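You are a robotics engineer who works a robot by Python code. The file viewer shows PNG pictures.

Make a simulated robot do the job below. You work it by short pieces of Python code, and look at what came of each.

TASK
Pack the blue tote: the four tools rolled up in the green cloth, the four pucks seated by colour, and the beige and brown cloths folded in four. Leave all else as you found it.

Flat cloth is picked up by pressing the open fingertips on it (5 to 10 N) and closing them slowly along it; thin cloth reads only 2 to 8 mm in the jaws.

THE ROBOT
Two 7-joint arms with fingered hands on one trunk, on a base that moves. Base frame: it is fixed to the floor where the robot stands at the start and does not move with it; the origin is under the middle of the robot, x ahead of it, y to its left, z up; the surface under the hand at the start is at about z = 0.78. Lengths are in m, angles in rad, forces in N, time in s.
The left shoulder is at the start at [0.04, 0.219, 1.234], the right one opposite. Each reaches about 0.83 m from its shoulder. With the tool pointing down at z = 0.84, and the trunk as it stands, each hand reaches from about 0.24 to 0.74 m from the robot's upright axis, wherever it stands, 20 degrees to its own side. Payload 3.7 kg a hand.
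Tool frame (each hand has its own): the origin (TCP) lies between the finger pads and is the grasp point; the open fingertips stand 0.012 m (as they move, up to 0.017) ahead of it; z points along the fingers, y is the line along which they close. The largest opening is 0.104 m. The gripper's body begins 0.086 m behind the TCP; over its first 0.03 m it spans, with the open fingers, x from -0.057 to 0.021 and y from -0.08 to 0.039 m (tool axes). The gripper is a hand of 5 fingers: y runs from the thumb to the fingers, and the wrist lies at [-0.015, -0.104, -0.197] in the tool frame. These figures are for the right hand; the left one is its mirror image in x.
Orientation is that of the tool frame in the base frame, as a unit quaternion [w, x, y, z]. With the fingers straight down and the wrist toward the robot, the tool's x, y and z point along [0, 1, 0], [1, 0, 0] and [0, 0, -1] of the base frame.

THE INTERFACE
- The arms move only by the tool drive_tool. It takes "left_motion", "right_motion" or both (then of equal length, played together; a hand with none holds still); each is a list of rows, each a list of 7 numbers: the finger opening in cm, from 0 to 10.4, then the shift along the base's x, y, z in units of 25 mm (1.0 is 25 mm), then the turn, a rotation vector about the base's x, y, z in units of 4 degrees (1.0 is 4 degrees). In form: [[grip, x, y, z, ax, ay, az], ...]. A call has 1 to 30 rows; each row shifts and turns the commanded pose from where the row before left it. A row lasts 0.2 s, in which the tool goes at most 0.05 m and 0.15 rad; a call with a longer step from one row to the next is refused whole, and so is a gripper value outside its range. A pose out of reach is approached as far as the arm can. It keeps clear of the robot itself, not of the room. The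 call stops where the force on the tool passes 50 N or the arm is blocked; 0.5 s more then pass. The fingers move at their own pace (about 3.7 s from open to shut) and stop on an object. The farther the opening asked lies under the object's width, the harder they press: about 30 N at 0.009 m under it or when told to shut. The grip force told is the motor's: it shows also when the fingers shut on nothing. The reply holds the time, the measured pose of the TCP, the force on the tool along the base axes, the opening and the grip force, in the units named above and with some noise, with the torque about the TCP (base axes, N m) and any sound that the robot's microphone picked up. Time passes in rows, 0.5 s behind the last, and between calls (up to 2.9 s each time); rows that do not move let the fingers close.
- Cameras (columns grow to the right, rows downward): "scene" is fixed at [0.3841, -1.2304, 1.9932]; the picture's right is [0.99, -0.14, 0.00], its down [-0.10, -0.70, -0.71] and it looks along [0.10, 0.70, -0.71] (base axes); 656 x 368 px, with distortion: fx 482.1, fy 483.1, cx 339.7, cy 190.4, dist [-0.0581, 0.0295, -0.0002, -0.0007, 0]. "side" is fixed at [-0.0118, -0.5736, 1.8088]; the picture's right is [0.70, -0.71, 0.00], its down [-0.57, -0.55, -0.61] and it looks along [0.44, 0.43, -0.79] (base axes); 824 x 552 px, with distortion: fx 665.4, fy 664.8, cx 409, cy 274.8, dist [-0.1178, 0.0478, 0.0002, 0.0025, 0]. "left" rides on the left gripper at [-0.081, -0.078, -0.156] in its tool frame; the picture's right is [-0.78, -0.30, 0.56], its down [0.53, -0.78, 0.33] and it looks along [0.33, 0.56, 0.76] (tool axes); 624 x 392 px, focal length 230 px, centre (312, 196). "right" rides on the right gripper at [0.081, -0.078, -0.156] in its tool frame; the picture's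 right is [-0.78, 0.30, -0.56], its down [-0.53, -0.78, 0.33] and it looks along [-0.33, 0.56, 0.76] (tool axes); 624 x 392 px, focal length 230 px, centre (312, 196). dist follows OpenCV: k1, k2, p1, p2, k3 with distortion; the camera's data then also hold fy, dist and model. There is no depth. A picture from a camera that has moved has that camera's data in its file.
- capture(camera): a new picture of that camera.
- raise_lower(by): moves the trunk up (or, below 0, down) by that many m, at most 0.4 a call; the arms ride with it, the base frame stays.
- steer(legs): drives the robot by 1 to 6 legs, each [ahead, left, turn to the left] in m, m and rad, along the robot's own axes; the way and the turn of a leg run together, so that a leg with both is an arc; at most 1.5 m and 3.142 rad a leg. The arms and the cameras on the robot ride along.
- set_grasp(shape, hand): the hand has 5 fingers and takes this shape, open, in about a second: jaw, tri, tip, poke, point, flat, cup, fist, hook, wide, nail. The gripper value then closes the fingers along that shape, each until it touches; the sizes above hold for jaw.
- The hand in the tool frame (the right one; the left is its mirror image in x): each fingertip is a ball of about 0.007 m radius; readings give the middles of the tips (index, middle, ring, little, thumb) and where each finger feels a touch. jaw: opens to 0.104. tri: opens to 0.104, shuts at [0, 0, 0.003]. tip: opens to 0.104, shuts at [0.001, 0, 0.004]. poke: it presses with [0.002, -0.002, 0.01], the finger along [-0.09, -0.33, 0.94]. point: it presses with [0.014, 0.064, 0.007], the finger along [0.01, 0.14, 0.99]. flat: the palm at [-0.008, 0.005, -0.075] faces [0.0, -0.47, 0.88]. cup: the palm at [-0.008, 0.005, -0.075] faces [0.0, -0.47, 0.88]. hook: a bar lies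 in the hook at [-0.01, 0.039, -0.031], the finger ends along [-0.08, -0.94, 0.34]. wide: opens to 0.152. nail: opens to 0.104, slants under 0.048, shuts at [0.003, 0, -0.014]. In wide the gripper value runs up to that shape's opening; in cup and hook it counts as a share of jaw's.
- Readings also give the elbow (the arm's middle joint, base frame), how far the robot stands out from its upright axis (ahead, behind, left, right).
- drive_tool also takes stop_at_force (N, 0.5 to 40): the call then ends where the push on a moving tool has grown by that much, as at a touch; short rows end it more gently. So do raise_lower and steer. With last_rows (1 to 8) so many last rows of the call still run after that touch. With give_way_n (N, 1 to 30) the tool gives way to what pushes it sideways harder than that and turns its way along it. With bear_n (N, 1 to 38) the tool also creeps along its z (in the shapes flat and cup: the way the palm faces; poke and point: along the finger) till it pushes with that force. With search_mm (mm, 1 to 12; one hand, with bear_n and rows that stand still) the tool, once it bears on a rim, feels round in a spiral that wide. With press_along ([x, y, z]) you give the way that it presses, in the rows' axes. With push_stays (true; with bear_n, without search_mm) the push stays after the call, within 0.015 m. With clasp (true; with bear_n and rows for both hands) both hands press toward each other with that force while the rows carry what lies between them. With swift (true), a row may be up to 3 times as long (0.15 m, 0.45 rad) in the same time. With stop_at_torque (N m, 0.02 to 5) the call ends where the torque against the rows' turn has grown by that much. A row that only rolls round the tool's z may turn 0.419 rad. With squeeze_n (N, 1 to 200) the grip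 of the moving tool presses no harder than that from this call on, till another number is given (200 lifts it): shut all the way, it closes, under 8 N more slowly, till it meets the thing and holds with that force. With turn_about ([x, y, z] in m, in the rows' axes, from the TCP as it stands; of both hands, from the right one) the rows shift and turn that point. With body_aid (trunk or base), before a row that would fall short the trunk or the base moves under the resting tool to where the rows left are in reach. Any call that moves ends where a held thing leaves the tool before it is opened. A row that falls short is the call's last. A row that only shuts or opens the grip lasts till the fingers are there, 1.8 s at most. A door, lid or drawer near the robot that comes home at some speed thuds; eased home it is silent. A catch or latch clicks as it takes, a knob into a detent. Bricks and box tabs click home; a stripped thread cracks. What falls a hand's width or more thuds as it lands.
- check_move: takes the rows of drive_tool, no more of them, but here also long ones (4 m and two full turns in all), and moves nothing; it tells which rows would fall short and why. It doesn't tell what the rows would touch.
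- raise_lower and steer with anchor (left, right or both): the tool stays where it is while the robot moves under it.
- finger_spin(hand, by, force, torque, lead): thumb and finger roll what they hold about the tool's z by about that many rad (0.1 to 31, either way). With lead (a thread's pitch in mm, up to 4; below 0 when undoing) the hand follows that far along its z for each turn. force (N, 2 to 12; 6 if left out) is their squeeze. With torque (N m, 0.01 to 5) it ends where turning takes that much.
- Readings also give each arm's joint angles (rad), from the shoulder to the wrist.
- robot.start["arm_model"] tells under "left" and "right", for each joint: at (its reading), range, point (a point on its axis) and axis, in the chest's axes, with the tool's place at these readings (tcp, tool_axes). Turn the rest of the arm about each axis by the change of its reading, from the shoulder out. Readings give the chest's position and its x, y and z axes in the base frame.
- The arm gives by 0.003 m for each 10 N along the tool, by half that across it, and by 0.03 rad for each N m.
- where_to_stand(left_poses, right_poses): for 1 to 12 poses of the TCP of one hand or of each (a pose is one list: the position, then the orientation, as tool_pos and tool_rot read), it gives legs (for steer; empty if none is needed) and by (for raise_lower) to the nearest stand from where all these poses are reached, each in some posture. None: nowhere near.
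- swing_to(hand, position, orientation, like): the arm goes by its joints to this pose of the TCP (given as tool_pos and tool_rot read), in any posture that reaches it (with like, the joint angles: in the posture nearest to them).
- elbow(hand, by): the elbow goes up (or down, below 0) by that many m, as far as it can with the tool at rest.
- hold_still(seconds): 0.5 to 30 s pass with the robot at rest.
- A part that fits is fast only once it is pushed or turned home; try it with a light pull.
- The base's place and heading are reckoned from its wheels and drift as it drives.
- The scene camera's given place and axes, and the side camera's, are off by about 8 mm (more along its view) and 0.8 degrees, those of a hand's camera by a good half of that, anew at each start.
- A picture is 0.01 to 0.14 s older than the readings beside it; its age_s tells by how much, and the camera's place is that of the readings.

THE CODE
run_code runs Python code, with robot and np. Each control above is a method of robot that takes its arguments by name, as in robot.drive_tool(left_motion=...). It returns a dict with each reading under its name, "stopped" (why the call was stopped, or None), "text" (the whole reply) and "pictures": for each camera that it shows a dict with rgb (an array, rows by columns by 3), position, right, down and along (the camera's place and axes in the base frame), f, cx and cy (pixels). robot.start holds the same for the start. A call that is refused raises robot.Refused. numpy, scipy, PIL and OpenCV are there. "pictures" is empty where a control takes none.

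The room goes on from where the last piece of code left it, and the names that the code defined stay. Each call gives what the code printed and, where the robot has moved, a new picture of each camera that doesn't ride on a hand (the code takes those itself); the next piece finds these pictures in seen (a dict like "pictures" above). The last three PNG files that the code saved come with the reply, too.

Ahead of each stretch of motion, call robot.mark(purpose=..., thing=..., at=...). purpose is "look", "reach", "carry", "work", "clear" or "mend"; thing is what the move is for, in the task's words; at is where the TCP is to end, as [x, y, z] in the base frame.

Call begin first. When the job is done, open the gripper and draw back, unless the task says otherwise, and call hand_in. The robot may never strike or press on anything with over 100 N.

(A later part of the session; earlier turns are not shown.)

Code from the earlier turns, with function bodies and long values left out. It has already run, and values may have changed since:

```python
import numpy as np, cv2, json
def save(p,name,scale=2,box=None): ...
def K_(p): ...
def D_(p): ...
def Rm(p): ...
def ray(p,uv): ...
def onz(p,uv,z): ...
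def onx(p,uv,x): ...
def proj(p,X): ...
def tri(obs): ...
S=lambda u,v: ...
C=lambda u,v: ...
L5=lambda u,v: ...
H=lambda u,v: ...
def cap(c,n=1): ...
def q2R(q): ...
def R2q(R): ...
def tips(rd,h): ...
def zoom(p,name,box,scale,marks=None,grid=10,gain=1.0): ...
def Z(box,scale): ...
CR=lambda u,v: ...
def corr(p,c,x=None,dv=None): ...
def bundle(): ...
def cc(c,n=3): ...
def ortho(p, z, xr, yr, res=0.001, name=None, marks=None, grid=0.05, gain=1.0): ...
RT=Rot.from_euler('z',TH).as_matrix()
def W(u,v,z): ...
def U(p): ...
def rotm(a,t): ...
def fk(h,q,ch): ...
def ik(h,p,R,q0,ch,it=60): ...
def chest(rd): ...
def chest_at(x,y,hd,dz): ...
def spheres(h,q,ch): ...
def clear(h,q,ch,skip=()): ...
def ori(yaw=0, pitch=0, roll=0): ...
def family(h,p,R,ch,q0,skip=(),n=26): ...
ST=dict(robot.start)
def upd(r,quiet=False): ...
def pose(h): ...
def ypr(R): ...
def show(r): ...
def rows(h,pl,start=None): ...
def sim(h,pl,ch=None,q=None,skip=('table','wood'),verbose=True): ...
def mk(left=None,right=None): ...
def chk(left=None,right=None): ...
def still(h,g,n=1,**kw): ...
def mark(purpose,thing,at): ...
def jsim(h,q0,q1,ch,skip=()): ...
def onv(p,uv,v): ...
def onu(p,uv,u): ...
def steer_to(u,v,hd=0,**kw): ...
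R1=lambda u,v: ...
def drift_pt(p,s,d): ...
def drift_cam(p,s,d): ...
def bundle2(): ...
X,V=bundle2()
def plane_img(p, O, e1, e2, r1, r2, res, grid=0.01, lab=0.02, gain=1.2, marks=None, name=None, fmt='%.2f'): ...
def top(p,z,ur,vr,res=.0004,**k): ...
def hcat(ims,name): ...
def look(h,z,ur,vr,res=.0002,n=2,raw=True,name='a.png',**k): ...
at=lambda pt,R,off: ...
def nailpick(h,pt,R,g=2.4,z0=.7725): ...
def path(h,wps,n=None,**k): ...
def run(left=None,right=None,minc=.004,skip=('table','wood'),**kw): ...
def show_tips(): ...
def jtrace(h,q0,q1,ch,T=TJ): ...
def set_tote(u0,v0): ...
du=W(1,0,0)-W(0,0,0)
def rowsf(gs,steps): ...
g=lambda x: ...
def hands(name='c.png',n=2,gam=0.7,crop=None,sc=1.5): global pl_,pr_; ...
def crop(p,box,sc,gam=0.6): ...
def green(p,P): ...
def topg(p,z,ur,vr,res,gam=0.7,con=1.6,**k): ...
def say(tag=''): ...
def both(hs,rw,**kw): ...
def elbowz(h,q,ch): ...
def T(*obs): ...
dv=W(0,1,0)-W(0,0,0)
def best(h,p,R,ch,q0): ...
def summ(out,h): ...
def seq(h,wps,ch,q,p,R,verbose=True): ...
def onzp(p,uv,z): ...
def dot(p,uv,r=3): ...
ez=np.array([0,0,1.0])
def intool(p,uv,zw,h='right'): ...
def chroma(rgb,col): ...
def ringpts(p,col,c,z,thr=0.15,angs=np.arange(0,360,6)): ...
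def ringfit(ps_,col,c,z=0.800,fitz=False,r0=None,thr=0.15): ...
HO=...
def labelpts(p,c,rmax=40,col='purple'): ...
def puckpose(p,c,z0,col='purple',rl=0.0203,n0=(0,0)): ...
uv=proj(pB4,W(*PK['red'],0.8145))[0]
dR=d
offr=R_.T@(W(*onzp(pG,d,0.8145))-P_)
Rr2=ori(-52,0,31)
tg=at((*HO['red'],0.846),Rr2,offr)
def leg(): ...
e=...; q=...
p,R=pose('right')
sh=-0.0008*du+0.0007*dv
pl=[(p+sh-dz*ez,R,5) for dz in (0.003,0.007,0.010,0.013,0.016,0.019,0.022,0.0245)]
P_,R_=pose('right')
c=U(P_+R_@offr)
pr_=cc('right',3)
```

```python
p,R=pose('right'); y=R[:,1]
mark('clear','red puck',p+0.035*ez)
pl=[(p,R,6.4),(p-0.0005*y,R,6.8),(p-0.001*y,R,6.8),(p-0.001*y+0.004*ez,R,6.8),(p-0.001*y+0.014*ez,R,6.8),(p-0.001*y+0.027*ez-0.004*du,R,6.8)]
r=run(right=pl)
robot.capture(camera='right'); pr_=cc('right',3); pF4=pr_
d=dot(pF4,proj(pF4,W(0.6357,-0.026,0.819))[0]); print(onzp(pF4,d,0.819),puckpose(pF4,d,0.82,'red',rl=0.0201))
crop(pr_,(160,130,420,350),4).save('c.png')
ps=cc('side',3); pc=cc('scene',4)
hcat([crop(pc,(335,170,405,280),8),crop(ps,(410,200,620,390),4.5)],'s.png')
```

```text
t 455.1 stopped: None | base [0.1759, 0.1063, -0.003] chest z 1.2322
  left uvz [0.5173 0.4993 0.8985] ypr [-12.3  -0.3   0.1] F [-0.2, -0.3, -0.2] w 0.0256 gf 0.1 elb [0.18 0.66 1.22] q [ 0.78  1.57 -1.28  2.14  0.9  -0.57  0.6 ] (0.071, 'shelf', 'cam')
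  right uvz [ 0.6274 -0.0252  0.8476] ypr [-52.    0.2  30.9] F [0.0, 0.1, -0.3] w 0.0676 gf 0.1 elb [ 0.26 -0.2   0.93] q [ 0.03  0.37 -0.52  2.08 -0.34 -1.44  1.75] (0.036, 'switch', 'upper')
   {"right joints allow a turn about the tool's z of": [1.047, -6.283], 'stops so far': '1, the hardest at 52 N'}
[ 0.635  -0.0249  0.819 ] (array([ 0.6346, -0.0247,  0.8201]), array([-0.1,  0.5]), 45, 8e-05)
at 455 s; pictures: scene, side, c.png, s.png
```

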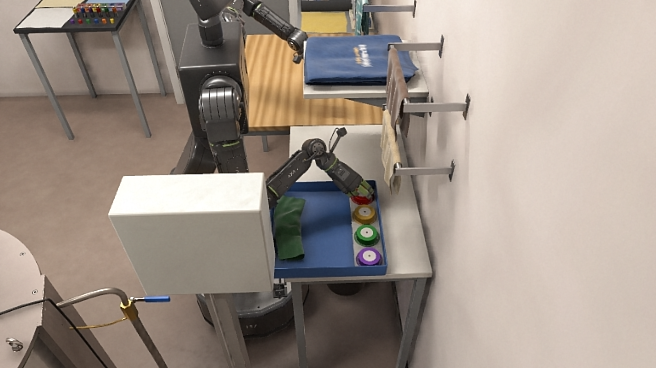

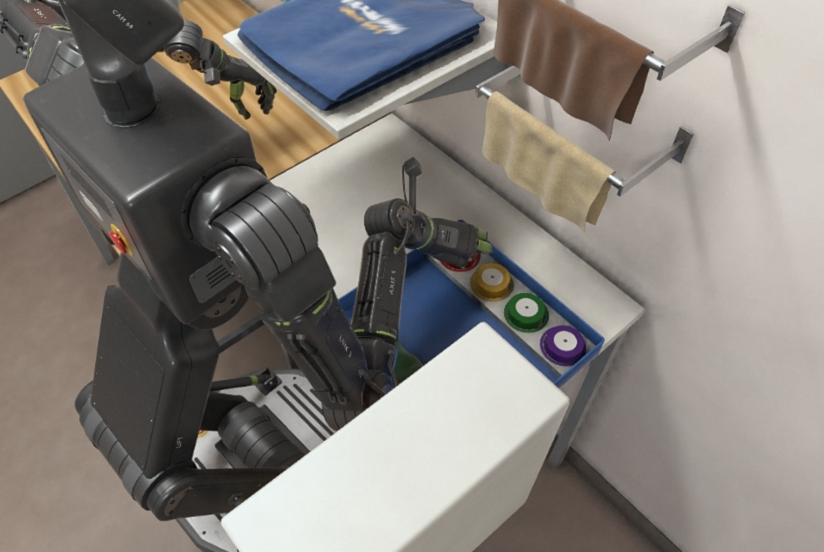

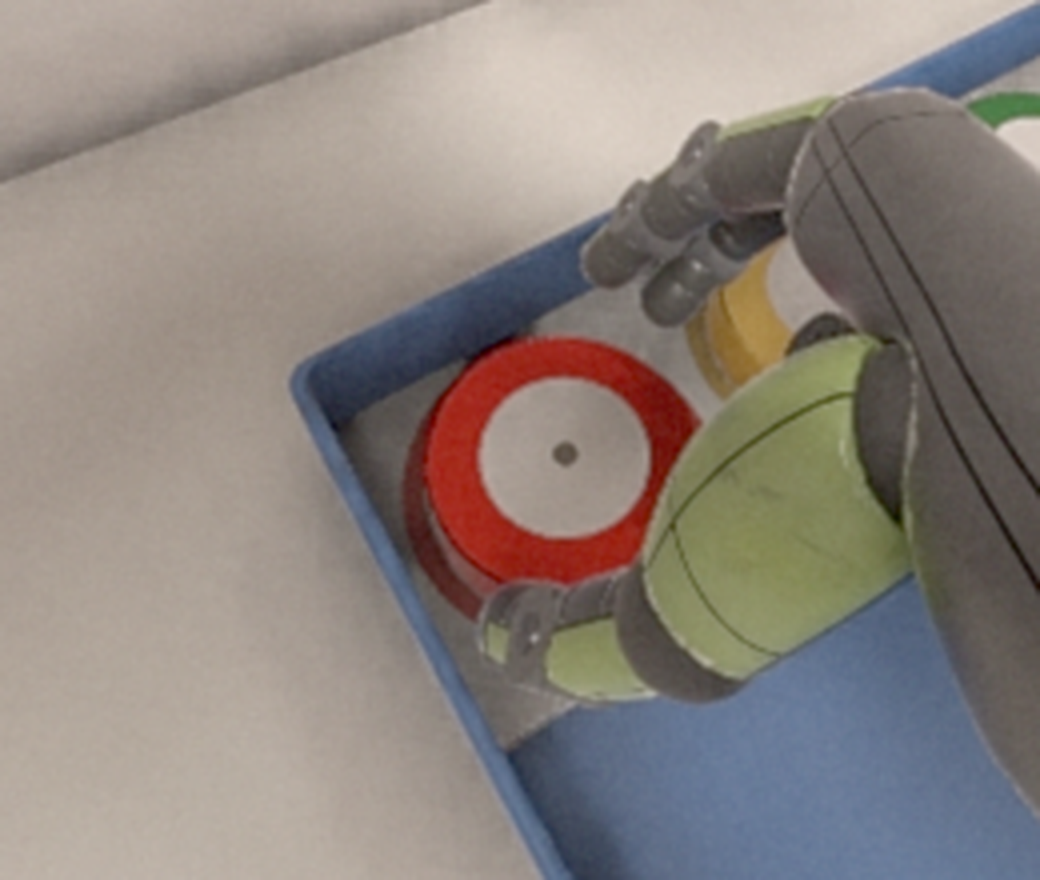

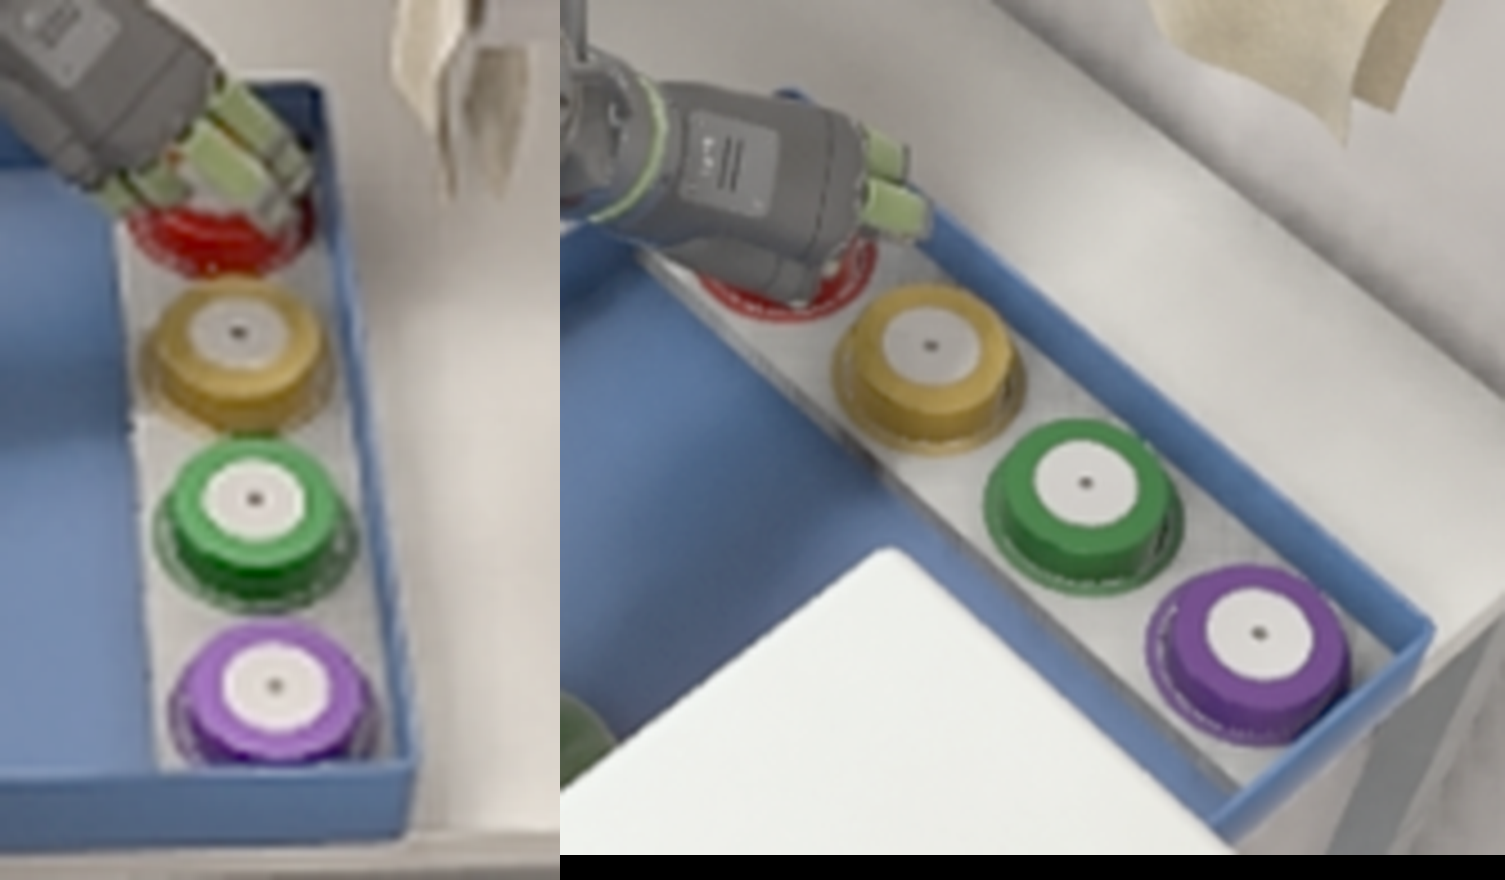

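```python
ps=cc('side',5); pc=cc('scene',6)
crop(ps,(465,0,705,245),5,0.8).save('s.png')
crop(pc,(365,30,485,205),7,0.8).save('c.png')
print({k:U(v).round(4).tolist() for k,v in X.items()} if isinstance(X,dict) else X)
```

```text
{'ypuck': [0.7163, 0.1941, 0.8118], 'rpuck': [0.7951, 0.1938, 0.8118], 'gpuck': [0.793, 0.1186, 0.8113], 'ppuck': [0.7163, 0.1185, 0.8118], 'tote_FL': [0.7546, 0.0742, 0.8247], 'tote_NL': [0.4019, 0.0744, 0.8248], 'tote_FR': [0.753, -0.2903, 0.8252], 'tote_NR': [0.3996, -0.2899, 0.8253], 'table_FR': [0.826, -0.3313, 0.7766], 'table_NR': [0.3784, -0.3321, 0.7767], 'table_NL': [0.3782, 0.4154, 0.7764], 'cl_NL': [0.3956, 0.4045, 0.7776], 'cl_NR': [0.3923, 0.1232, 0.7779], 'cl_FR': [0.6745, 0.1145, 0.7778], 'cl_FL': [0.679, 0.3958, 0.7778], 'rring': [0.7068, 0.0269, 0.7968], 'yring': [0.7062, -0.063, 0.7967], 'gring': [0.706, -0.1539, 0.7967], 'pring': [0.7059, -0.2439, 0.7968], 'shelf_NR': [0.446, 0.0698, 1.159], 'beigebarR': [0.6855, -0.267, 1.1493], 'beigeC': [0.6844, -0.2342, 1.0169], 'blue_end': [0.7005, 0.4057, 0.7869], 'red_end': [0.7362, 0.4078, 0.7849], 'blue_neck': [0.7014, 0.3103, 0.7838], 'red_neck': [0.736, 0.3102, 0.7838], 'yel_end': [0.3968, 0.0975, 0.7816], 'plate_NL': [0.6636, 0.0703, 0.7963], 'yel_neck': [0.495, 0.0943, 0.7827]}
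at 455 s; pictures: s.png, c.png
```

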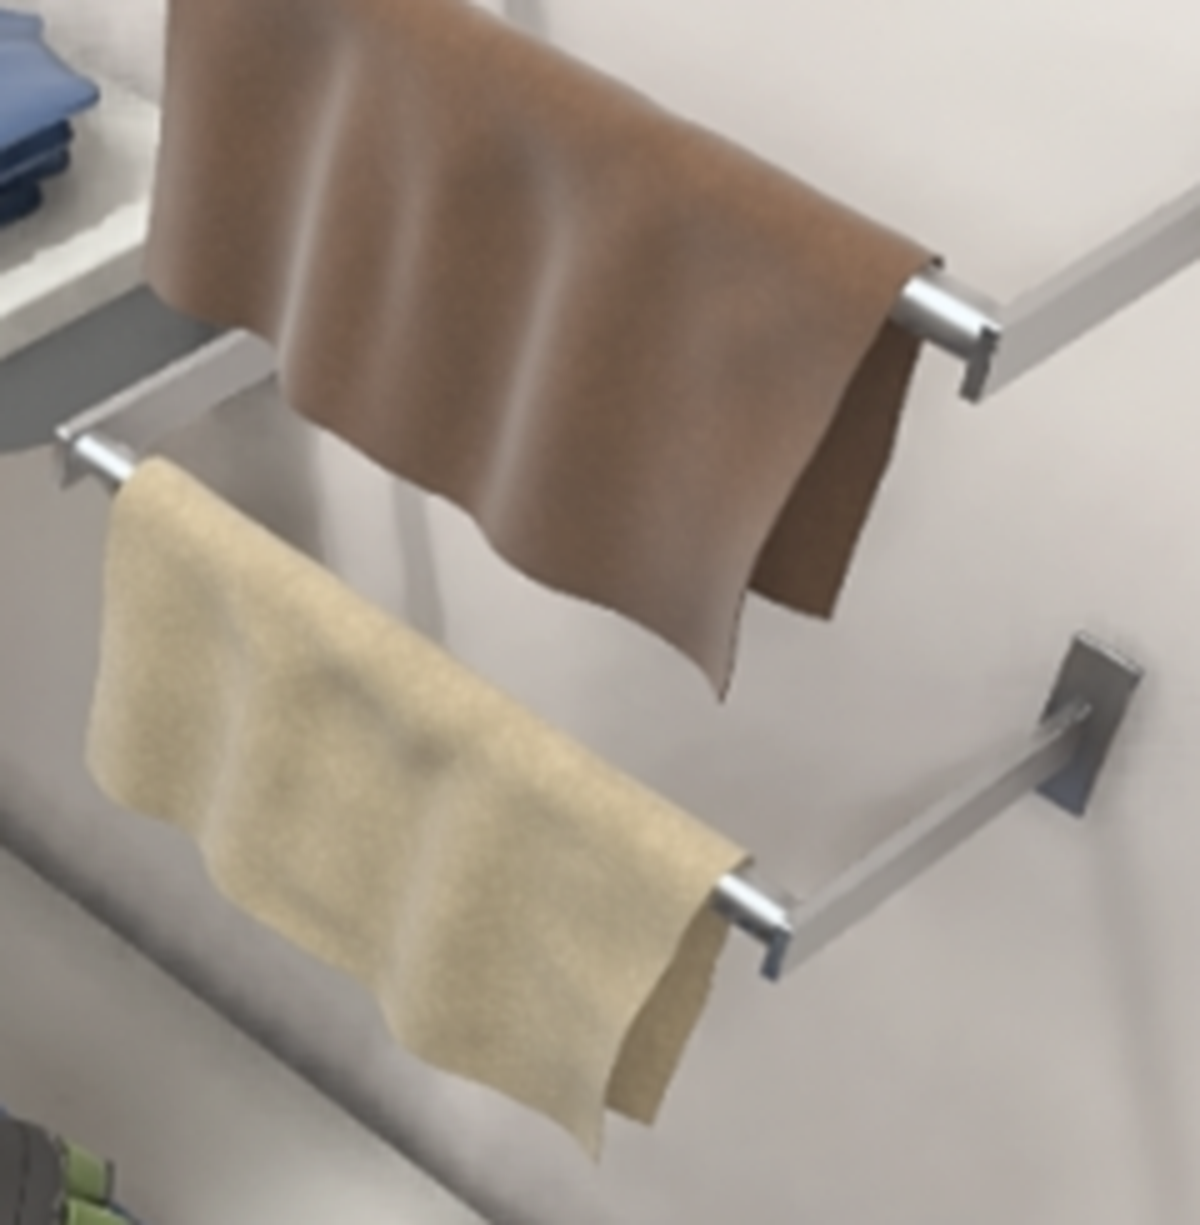

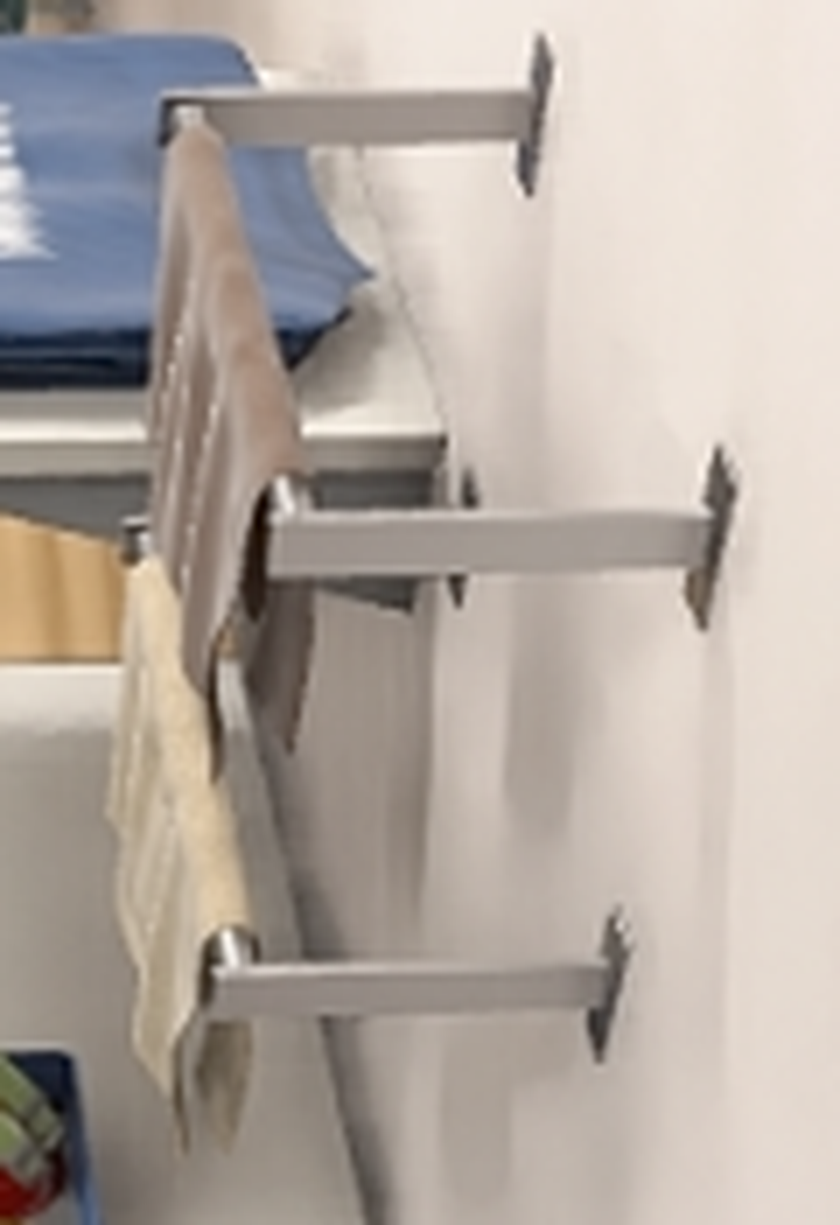

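```python
S_=lambda x,y:(465+x/5-.4,y/5-.4); C_=lambda x,y:(365+x/7-.43,30+y/7-.43)
pts={'br FR':((722,702),(217,782)),'br BR':((830,618),(292,752)),'br TR':((928,260),(285,470)),'br barR':((985,335),(275,517)),
 'be FR':((598,1163),(183,1153)),'be BR':((650,1125),(228,1148)),'be TR':((738,858),(228,925)),'be TL':((150,458),(147,560)),'be FL':((88,765),(108,815)),'be brkL':((62,430),(125,522)),'be brkR':((778,935),(215,968))}
for k,(a,b) in pts.items():
    X_,e=tri([(ps,S_(*a)),(pc,C_(*b))]); print(k,U(X_).round(4),e)
def onuu(p,uv,u):
    o,d=ray(p,uv); o=U(o); d=U(d); return (o+d*(u-o[0])/d[0]).round(4)
def onzz(p,uv,z): return onzp(p,uv,z).round(4)
print('br FL',onuu(ps,S_(147,278),0.675),'br TL',onzz(pc,C_(195,122),1.357), 'brk L',onzz(pc,C_(165,100),1.36))
plane_img(ps,W(0.675,0,0),RT[:,1],ez,(0.04,-0.30),(1.38,0.99),0.0004,name='t.png')
```

```text
br FR [ 0.683  -0.2313  1.2078] [0.0003, 0.0003]
br BR [ 0.7065 -0.2427  1.2311] [0.0011, 0.0011]
br TR [ 0.6896 -0.2464  1.3528] [0.0012, 0.0012]
br barR [ 0.6829 -0.2692  1.3485] [0.0001, 0.0001]
be FR [ 0.6869 -0.2349  1.0185] [0.0013, 0.0013]
be BR [ 0.7042 -0.2396  1.0266] [0.0004, 0.0004]
be TR [ 0.6911 -0.2466  1.1536] [0.0017, 0.0017]
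be TL [ 0.6891 -0.0146  1.156 ] [0.0025, 0.0025]
be FL [ 0.6861 -0.0071  1.0169] [0.0069, 0.0069]
be brkL [0.6838 0.0187 1.1514] [0.0016, 0.0016]
be brkR [ 0.6824 -0.2691  1.1495] [0.0009, 0.0009]
br FL [ 0.675  -0.0166  1.2329] br TL [ 0.6892 -0.019   1.357 ] brk L [ 0.6789 -0.0073  1.36  ]
at 455 s; pictures: t.png
```

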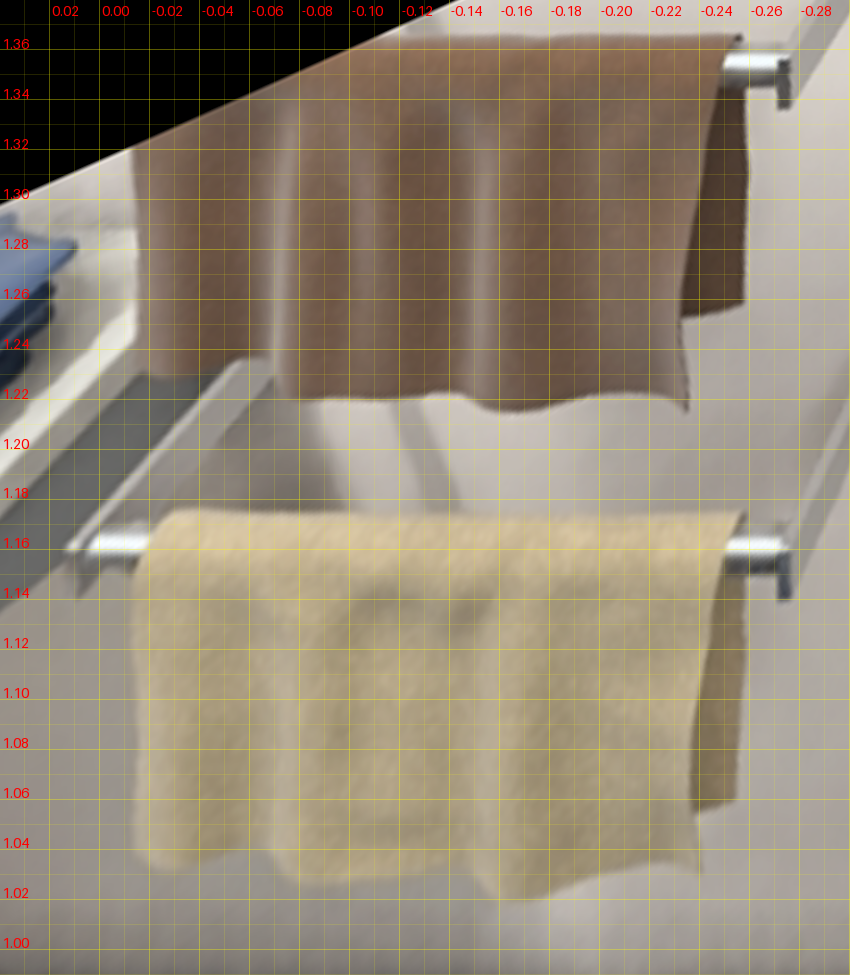

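```python
Rt=ori(0,18)
gt=at((0.6818,-0.0705,0.8195),Rt,(0,0,0.0035))
mark('mend','blue tote',gt)
pl=path('right',[(W(0.64,-0.04,0.862),ori(-32,8,18),4.5),(W(0.672,-0.066,0.860),ori(-6,16,3),2.4),(gt+0.026*ez,Rt,2.2)],v=0.02,w=0.11)
pl=[(p,R,max(2.2,6.8-0.6*(i+1))) for i,(p,R,g) in enumerate(pl)]
chk(right=pl); sim('right',pl+path('right',[(gt,Rt,2),(gt+0.07*du+0.045*dv,Rt,0)],start=pl[-1][:2]),skip=('table','wood','toteF'))
r=run(right=pl)
robot.capture(camera='right'); pr_=cc('right',3); pT=pr_
crop(pr_,(120,100,460,360),4).save('c.png')
print(np.round([U(t) for t in tips(ST,'right')],4))
uv=proj(pT,W(0.635,-0.025,0.819))[0]; d=dot(pT,uv); print(onzp(pT,d,0.819))
top(pT,0.831,(0.58,0.74),(-0.14,0.06),0.0002,name='t.png')
```

```text
sim right 12 rows worst (-0.039, 'switch', 'upper', 8) ikerr 0.0001 elbow [ 0.32 -0.3   1.01] q [ 0.27  0.76 -0.71  1.95 -0.06 -1.02  1.07]
 check: ['every row is in reach']
 sim right 16 rows worst (-0.039, 'switch', 'upper', 8) ikerr 0.0001 elbow [ 0.37 -0.23  0.99] q [ 0.45  0.53 -0.78  1.61 -0.08 -0.95  1.01]
Traceback (most recent call last):
  File "code189", line 7, in <module>
    r=run(right=pl)
  File "code46", line 9, in run
    if c[0]<minc or e>.004: raise RuntimeError(('model refuses',h,i,c,e,q.round(2)))
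                            ^^^^^^^^^^^^^^^^^^^^^^^^^^^^^^^^^^^^^^^^^^^^^^^^^^^^^^^^
RuntimeError: ('model refuses', 'right', 4, (-0.006, 'switch', 'upper'), np.float64(8.059914409219715e-07), array([ 0.15,  0.53, -0.58,  2.08, -0.17, -1.42,  1.45]))
at 455 s; pictures: scene, side
```

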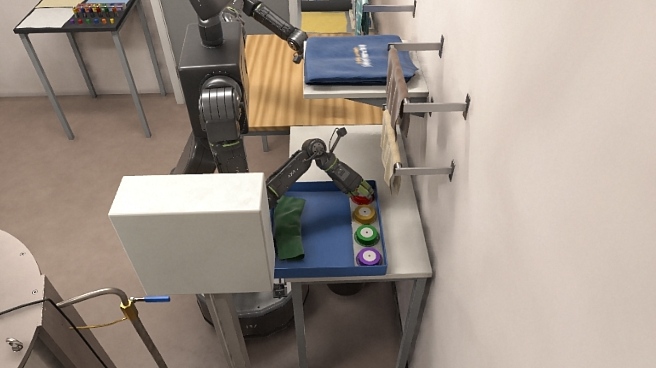

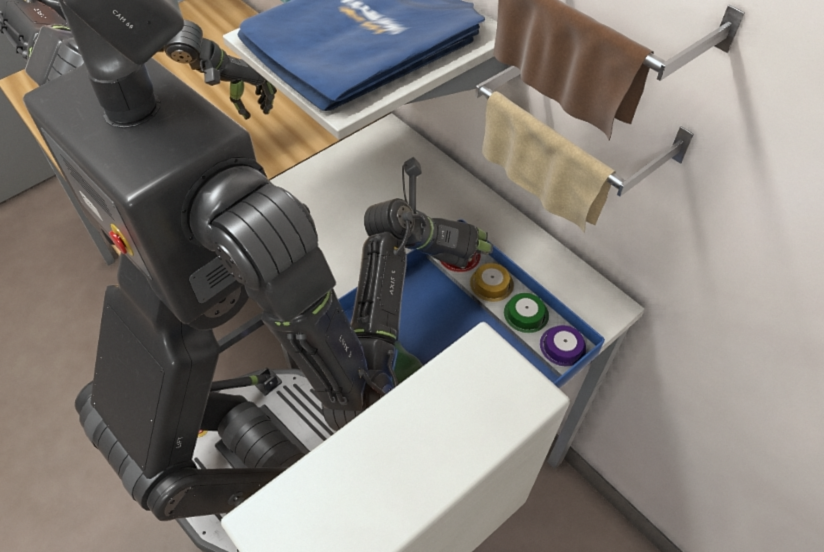

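```python
r=upd(robot.elbow(hand='right',by=-0.08))
def leg():
    pl=path('right',[(W(0.645,-0.035,0.862),ori(-32,8,18),4.5),(W(0.675,-0.064,0.860),ori(-6,16,3),2.4),(gt+0.026*ez,Rt,2.2)],v=0.02,w=0.11)
    return [(p,R,max(2.2,6.8-0.6*(i+1))) for i,(p,R,g) in enumerate(pl)]
pl=leg(); q=np.array(ST['right_joint angles']); ch=chest(ST)
for p,R,g in pl:
    q,e=ik('right',p,R,q,ch); print(U(fk('right',q,ch)[2][3]).round(3),clear('right',q,ch,('table','wood')))
```

```text
t 456.0 stopped: None | base [0.1759, 0.1064, -0.003] chest z 1.2329
  left uvz [0.5169 0.4999 0.8986] ypr [-12.3  -0.3  -0. ] F [-0.1, -0.2, -0.3] w 0.0256 gf 0.1 elb [0.18 0.66 1.22] q [ 0.77  1.57 -1.28  2.14  0.9  -0.57  0.6 ] (0.071, 'shelf', 'cam')
  right uvz [ 0.6274 -0.0253  0.8477] ypr [-52.    0.2  30.8] F [0.0, 0.0, -0.4] w 0.0676 gf 0.1 elb [ 0.23 -0.15  0.92] q [-0.06  0.19 -0.36  2.08 -0.41 -1.36  1.55] (0.05, 'toteN', 'elbow')
   {'right hand out of reach, approached as far as the arm can': 'row 1', 'stops so far': '1, the hardest at 52 N'}
[ 0.229 -0.149  0.922] (0.05, 'toteN', 'elbow')
[ 0.236 -0.156  0.923] (0.051, 'toteN', 'elbow')
[ 0.247 -0.168  0.926] (0.054, 'toteN', 'elbow')
[ 0.258 -0.18   0.931] (0.053, 'switch', 'upper')
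[ 0.268 -0.192  0.936] (0.041, 'switch', 'upper')
[ 0.275 -0.205  0.942] (0.028, 'switch', 'upper')
[ 0.28  -0.219  0.949] (0.014, 'switch', 'upper')
[ 0.286 -0.234  0.957] (-0.001, 'switch', 'upper')
[ 0.292 -0.248  0.966] (-0.015, 'switch', 'upper')
[ 0.296 -0.26   0.974] (-0.027, 'switch', 'upper')
[ 0.294 -0.268  0.979] (-0.035, 'switch', 'upper')
[ 0.293 -0.27   0.98 ] (-0.037, 'switch', 'upper')
at 456 s; pictures: scene, side
```

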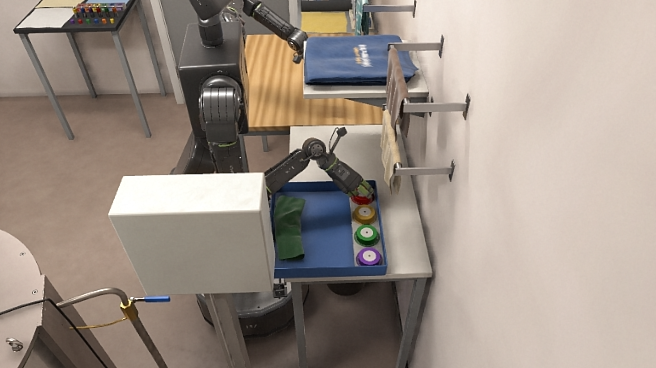

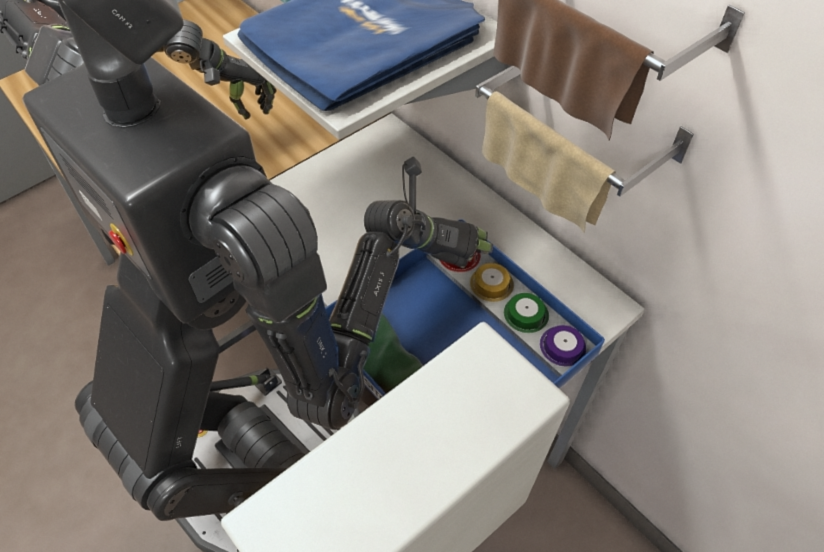

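```python
for yw,pt,rl in ((-15,15,-5),(-20,14,0),(-25,12,0),(-25,12,-8)):
    R_=ori(yw,pt,rl); g_=at((0.6818,-0.0705,0.8195),R_,(0,0,0.0035))
    pl=path('right',[(W(0.65,-0.04,0.862),ori((yw-52)/2,pt/2,(31+rl)/2),4.5),(g_+0.028*ez,R_,2.2),(g_,R_,2),(g_+0.07*du+0.045*dv,R_,0)],v=0.02,w=0.11)
    print(yw,pt,rl,end=''); sim('right',pl,skip=('table','wood','toteF','toteL'))
```

```text
-15 15 -5 sim right 17 rows worst (0.018, 'switch', 'upper', 9) ikerr 0.0002 elbow [ 0.37 -0.16  0.96] q [ 0.43  0.27 -0.62  1.53 -0.32 -1.25  0.98]
-20 14 0 sim right 16 rows worst (0.02, 'beige', 'wrist', 15) ikerr 0.0001 elbow [ 0.37 -0.15  0.96] q [ 0.41  0.26 -0.58  1.53 -0.31 -1.25  1.05]
-25 12 0 sim right 15 rows worst (0.012, 'beige', 'wrist', 14) ikerr 0.0001 elbow [ 0.37 -0.14  0.96] q [ 0.44  0.22 -0.57  1.49 -0.33 -1.32  1.08]
-25 12 -8 sim right 17 rows worst (0.017, 'beige', 'wrist', 16) ikerr 0.0001 elbow [ 0.39 -0.12  0.97] q [ 0.5   0.17 -0.62  1.41 -0.4  -1.42  1.05]
at 456 s; pictures: none, as the robot has not moved
```

```python
Rt=ori(-22,17,-4)
gt=at((0.6818,-0.0705,0.8195),Rt,(0,0,0.0035))
pl=path('right',[(W(0.65,-0.04,0.862),ori(-38,8,14),4.5),(gt+0.028*ez,Rt,2.2)],v=0.02,w=0.10)
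pl=[(p,R,max(2.2,6.8-0.6*(i+1))) for i,(p,R,g) in enumerate(pl)]
sim('right',pl+path('right',[(gt,Rt,2),(gt+0.07*du+0.045*dv,Rt,0)],start=pl[-1][:2]),skip=('table','wood','toteF','toteL'))
r=run(right=pl,minc=0.022)
robot.capture(camera='right'); pr_=cc('right',3); pT=pr_
crop(pr_,(120,100,460,360),4).save('c.png')
print(np.round([U(t) for t in tips(ST,'right')],4))
uv=proj(pT,W(0.635,-0.025,0.819))[0]; d=dot(pT,uv); print(onzp(pT,d,0.819))
top(pT,0.831,(0.58,0.74),(-0.14,0.06),0.0002,name='t.png')
```

```text
sim right 14 rows worst (0.03, 'beige', 'wrist', 13) ikerr 0.0002 elbow [ 0.37 -0.14  0.96] q [ 0.42  0.22 -0.62  1.49 -0.44 -1.3   1.09]
t 458.5 stopped: None | base [0.1759, 0.1064, -0.003] chest z 1.2327
  left uvz [0.5171 0.4994 0.8984] ypr [-12.3  -0.3  -0. ] F [-0.4, -0.4, -0.2] w 0.0256 gf 0.0 elb [0.18 0.66 1.22] q [ 0.77  1.57 -1.28  2.14  0.9  -0.57  0.6 ] (0.071, 'shelf', 'cam')
  right uvz [ 0.6808 -0.0702  0.8502] ypr [-22.1  16.6  -3.8] F [0.5, -0.5, -0.4] w 0.0226 gf 0.0 elb [ 0.32 -0.2   0.95] q [ 0.24  0.4  -0.59  1.89 -0.38 -1.45  1.06] (0.031, 'switch', 'upper')
   {"right joints allow a turn about the tool's z of": [1.571, -4.538], 'stops so far': '1, the hardest at 52 N'}
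[[ 0.6981 -0.0689  0.8511]
 [ 0.6902 -0.0844  0.8527]
 [ 0.6508 -0.0814  0.904 ]
 [ 0.6444 -0.0897  0.9101]
 [ 0.6703 -0.0654  0.8451]]
[ 0.6358 -0.025   0.819 ]
at 458 s; pictures: scene, side, c.png, t.png
```

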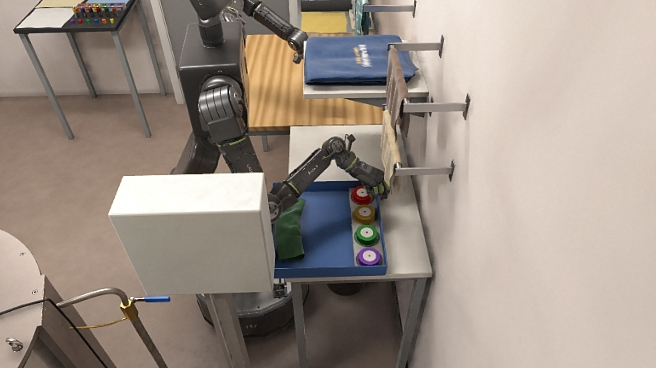

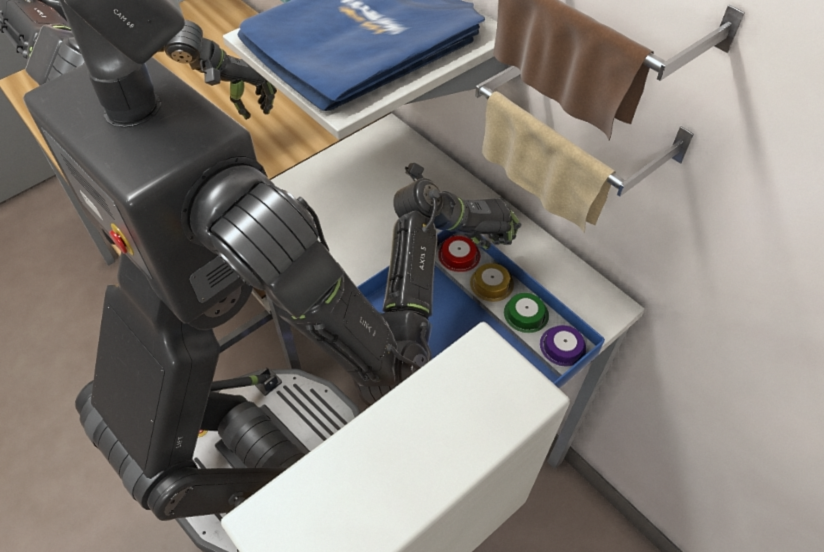

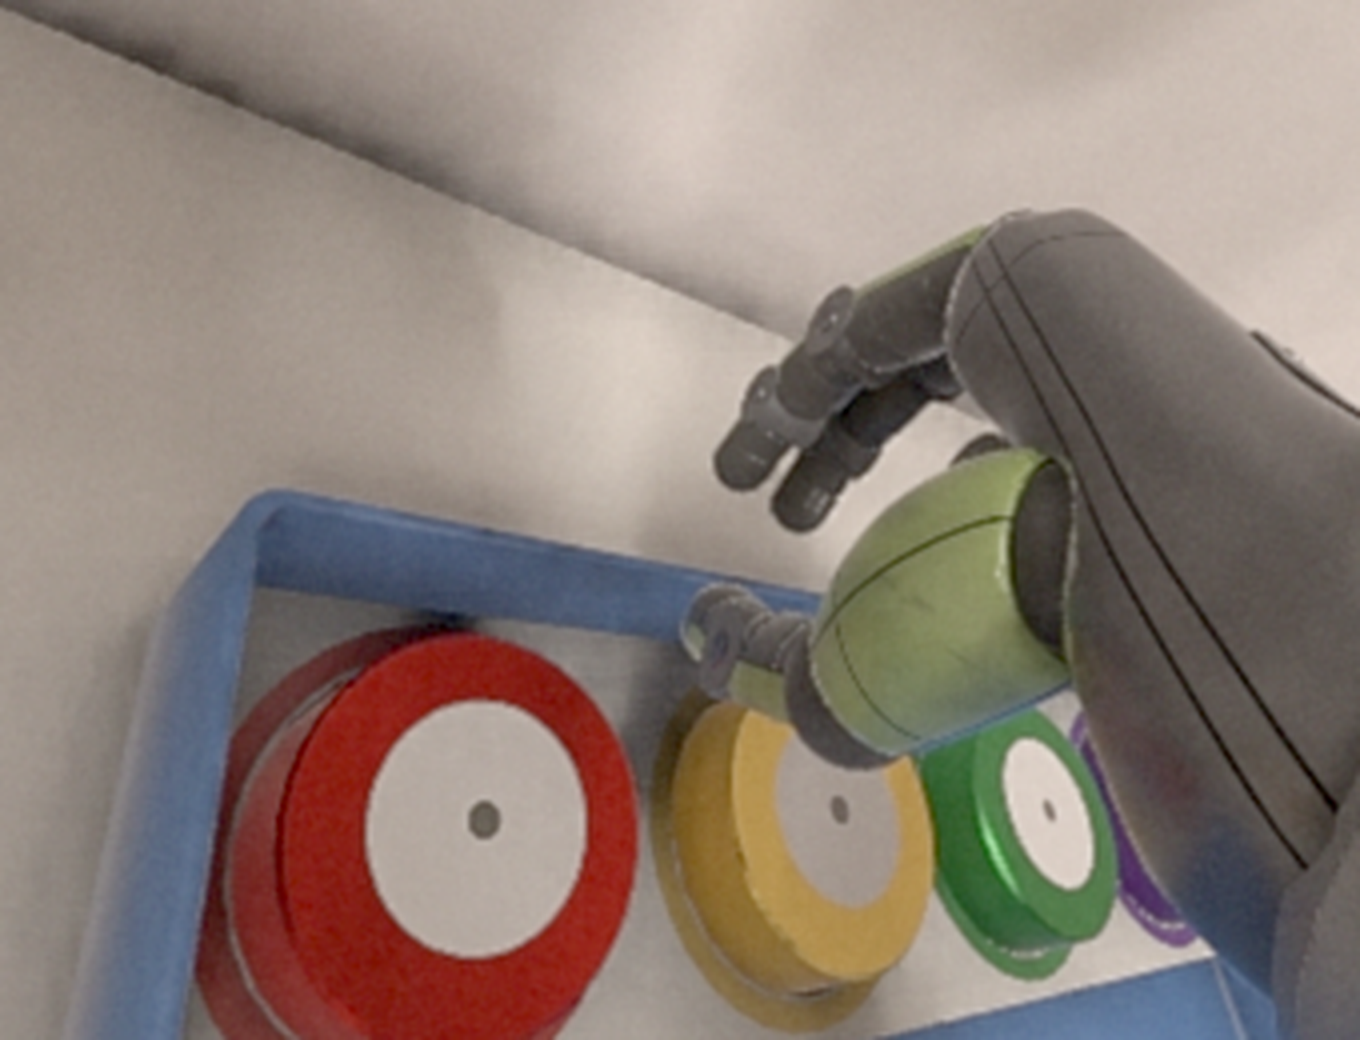

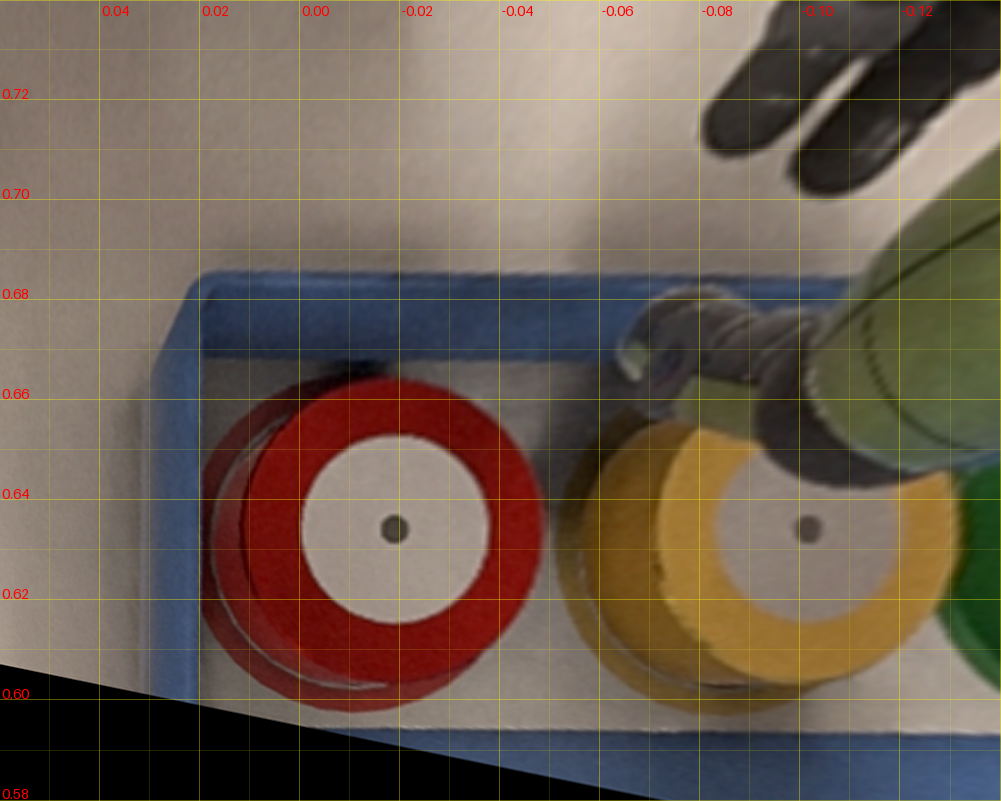

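```python
gt=W(0.6825,-0.0745,0.822)
p,R=pose('right')
pl=[(p+(gt-p)*[1,1,0]*min(1,t*2.5)+(gt-p)*[0,0,1]*t,Rt,3.0) for t in (0.08,0.25,0.45,0.65,0.85,1.0)]
r=run(right=pl,stop_at_force=4,skip=('table','wood','toteF'))
print(np.round([U(t) for t in tips(ST,'right')],4))
if not r['stopped']:
    r=still('right',0,6,squeeze_n=16); say(); print(np.round([U(t) for t in tips(ST,'right')],4))
robot.capture(camera='right'); pr_=cc('right',3)
crop(pr_,(120,100,460,360),4).save('c.png')
```

```text
t 460.1 stopped: None | base [0.1759, 0.1063, -0.003] chest z 1.2327
  left uvz [0.5174 0.4995 0.8983] ypr [-12.3  -0.4   0. ] F [-0.2, -0.3, -0.1] w 0.0256 gf 0.1 elb [0.18 0.66 1.22] q [ 0.77  1.57 -1.28  2.14  0.9  -0.57  0.6 ] (0.072, 'shelf', 'cam')
  right uvz [ 0.6827 -0.0747  0.8219] ypr [-22.1  17.   -3.8] F [-0.1, 0.0, -0.3] w 0.0284 gf 0.0 elb [ 0.31 -0.2   0.95] q [ 0.21  0.4  -0.59  1.81 -0.41 -1.36  1.11] (0.031, 'switch', 'upper')
   {"right joints allow a turn about the tool's z of": [1.92, -4.538], 'stops so far': '1, the hardest at 52 N'}
[[ 0.7072 -0.075   0.8242]
 [ 0.6993 -0.0919  0.8246]
 [ 0.6534 -0.0858  0.8746]
 [ 0.6456 -0.0955  0.8809]
 [ 0.6627 -0.0674  0.8117]]
t 462.6 stopped: None | base [0.1759, 0.1064, -0.003] chest z 1.2327
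  left uvz [0.5172 0.4995 0.8985] ypr [-12.4  -0.3   0.1] F [-0.2, 0.0, 0.1] w 0.0256 gf 0.0 elb [0.18 0.66 1.22] q [ 0.77  1.57 -1.28  2.14  0.9  -0.57  0.6 ] (0.071, 'shelf', 'cam')
  right uvz [ 0.6822 -0.0745  0.8215] ypr [-21.9  16.9  -3.8] F [-1.6, 2.0, -0.1] w 0.0016 gf 15.9 elb [ 0.31 -0.21  0.95] q [ 0.21  0.4  -0.59  1.81 -0.41 -1.36  1.11] (0.031, 'switch', 'upper')
   {'left_mean force': [-0.22, -0.22, 0.05], 'right_mean force': [-0.7, 0.74, 0.01], 'right_touch': [[0.0064, -0.0016, 0.0007], [-0.0085, 0.0048, 0.0024], None, None, [0.0005, -0.0034, 0.0043]], "right joints allow a turn about the tool's z of": [2.094, -4.538], 'stops so far': '1, the hardest at 52 N'}
 left w 0.0256 gf 0.0 [[-0.0064, 0.0198, 0.0038], [0.0106, 0.0204, 0.0035], [-0.0003, -0.0201, 0.0031]]
 right w 0.0016 gf 15.9 [[0.0084, 0.004, 0.0031], [-0.0087, 0.009, 0.0036], [-0.0006, -0.0078, 0.0038]]
[[ 0.6898 -0.0687  0.8192]
 [ 0.6877 -0.0863  0.8212]
 [ 0.6511 -0.0838  0.8826]
 [ 0.6441 -0.0941  0.8876]
 [ 0.676  -0.0729  0.8156]]
at 463 s; pictures: scene, side, c.png
```

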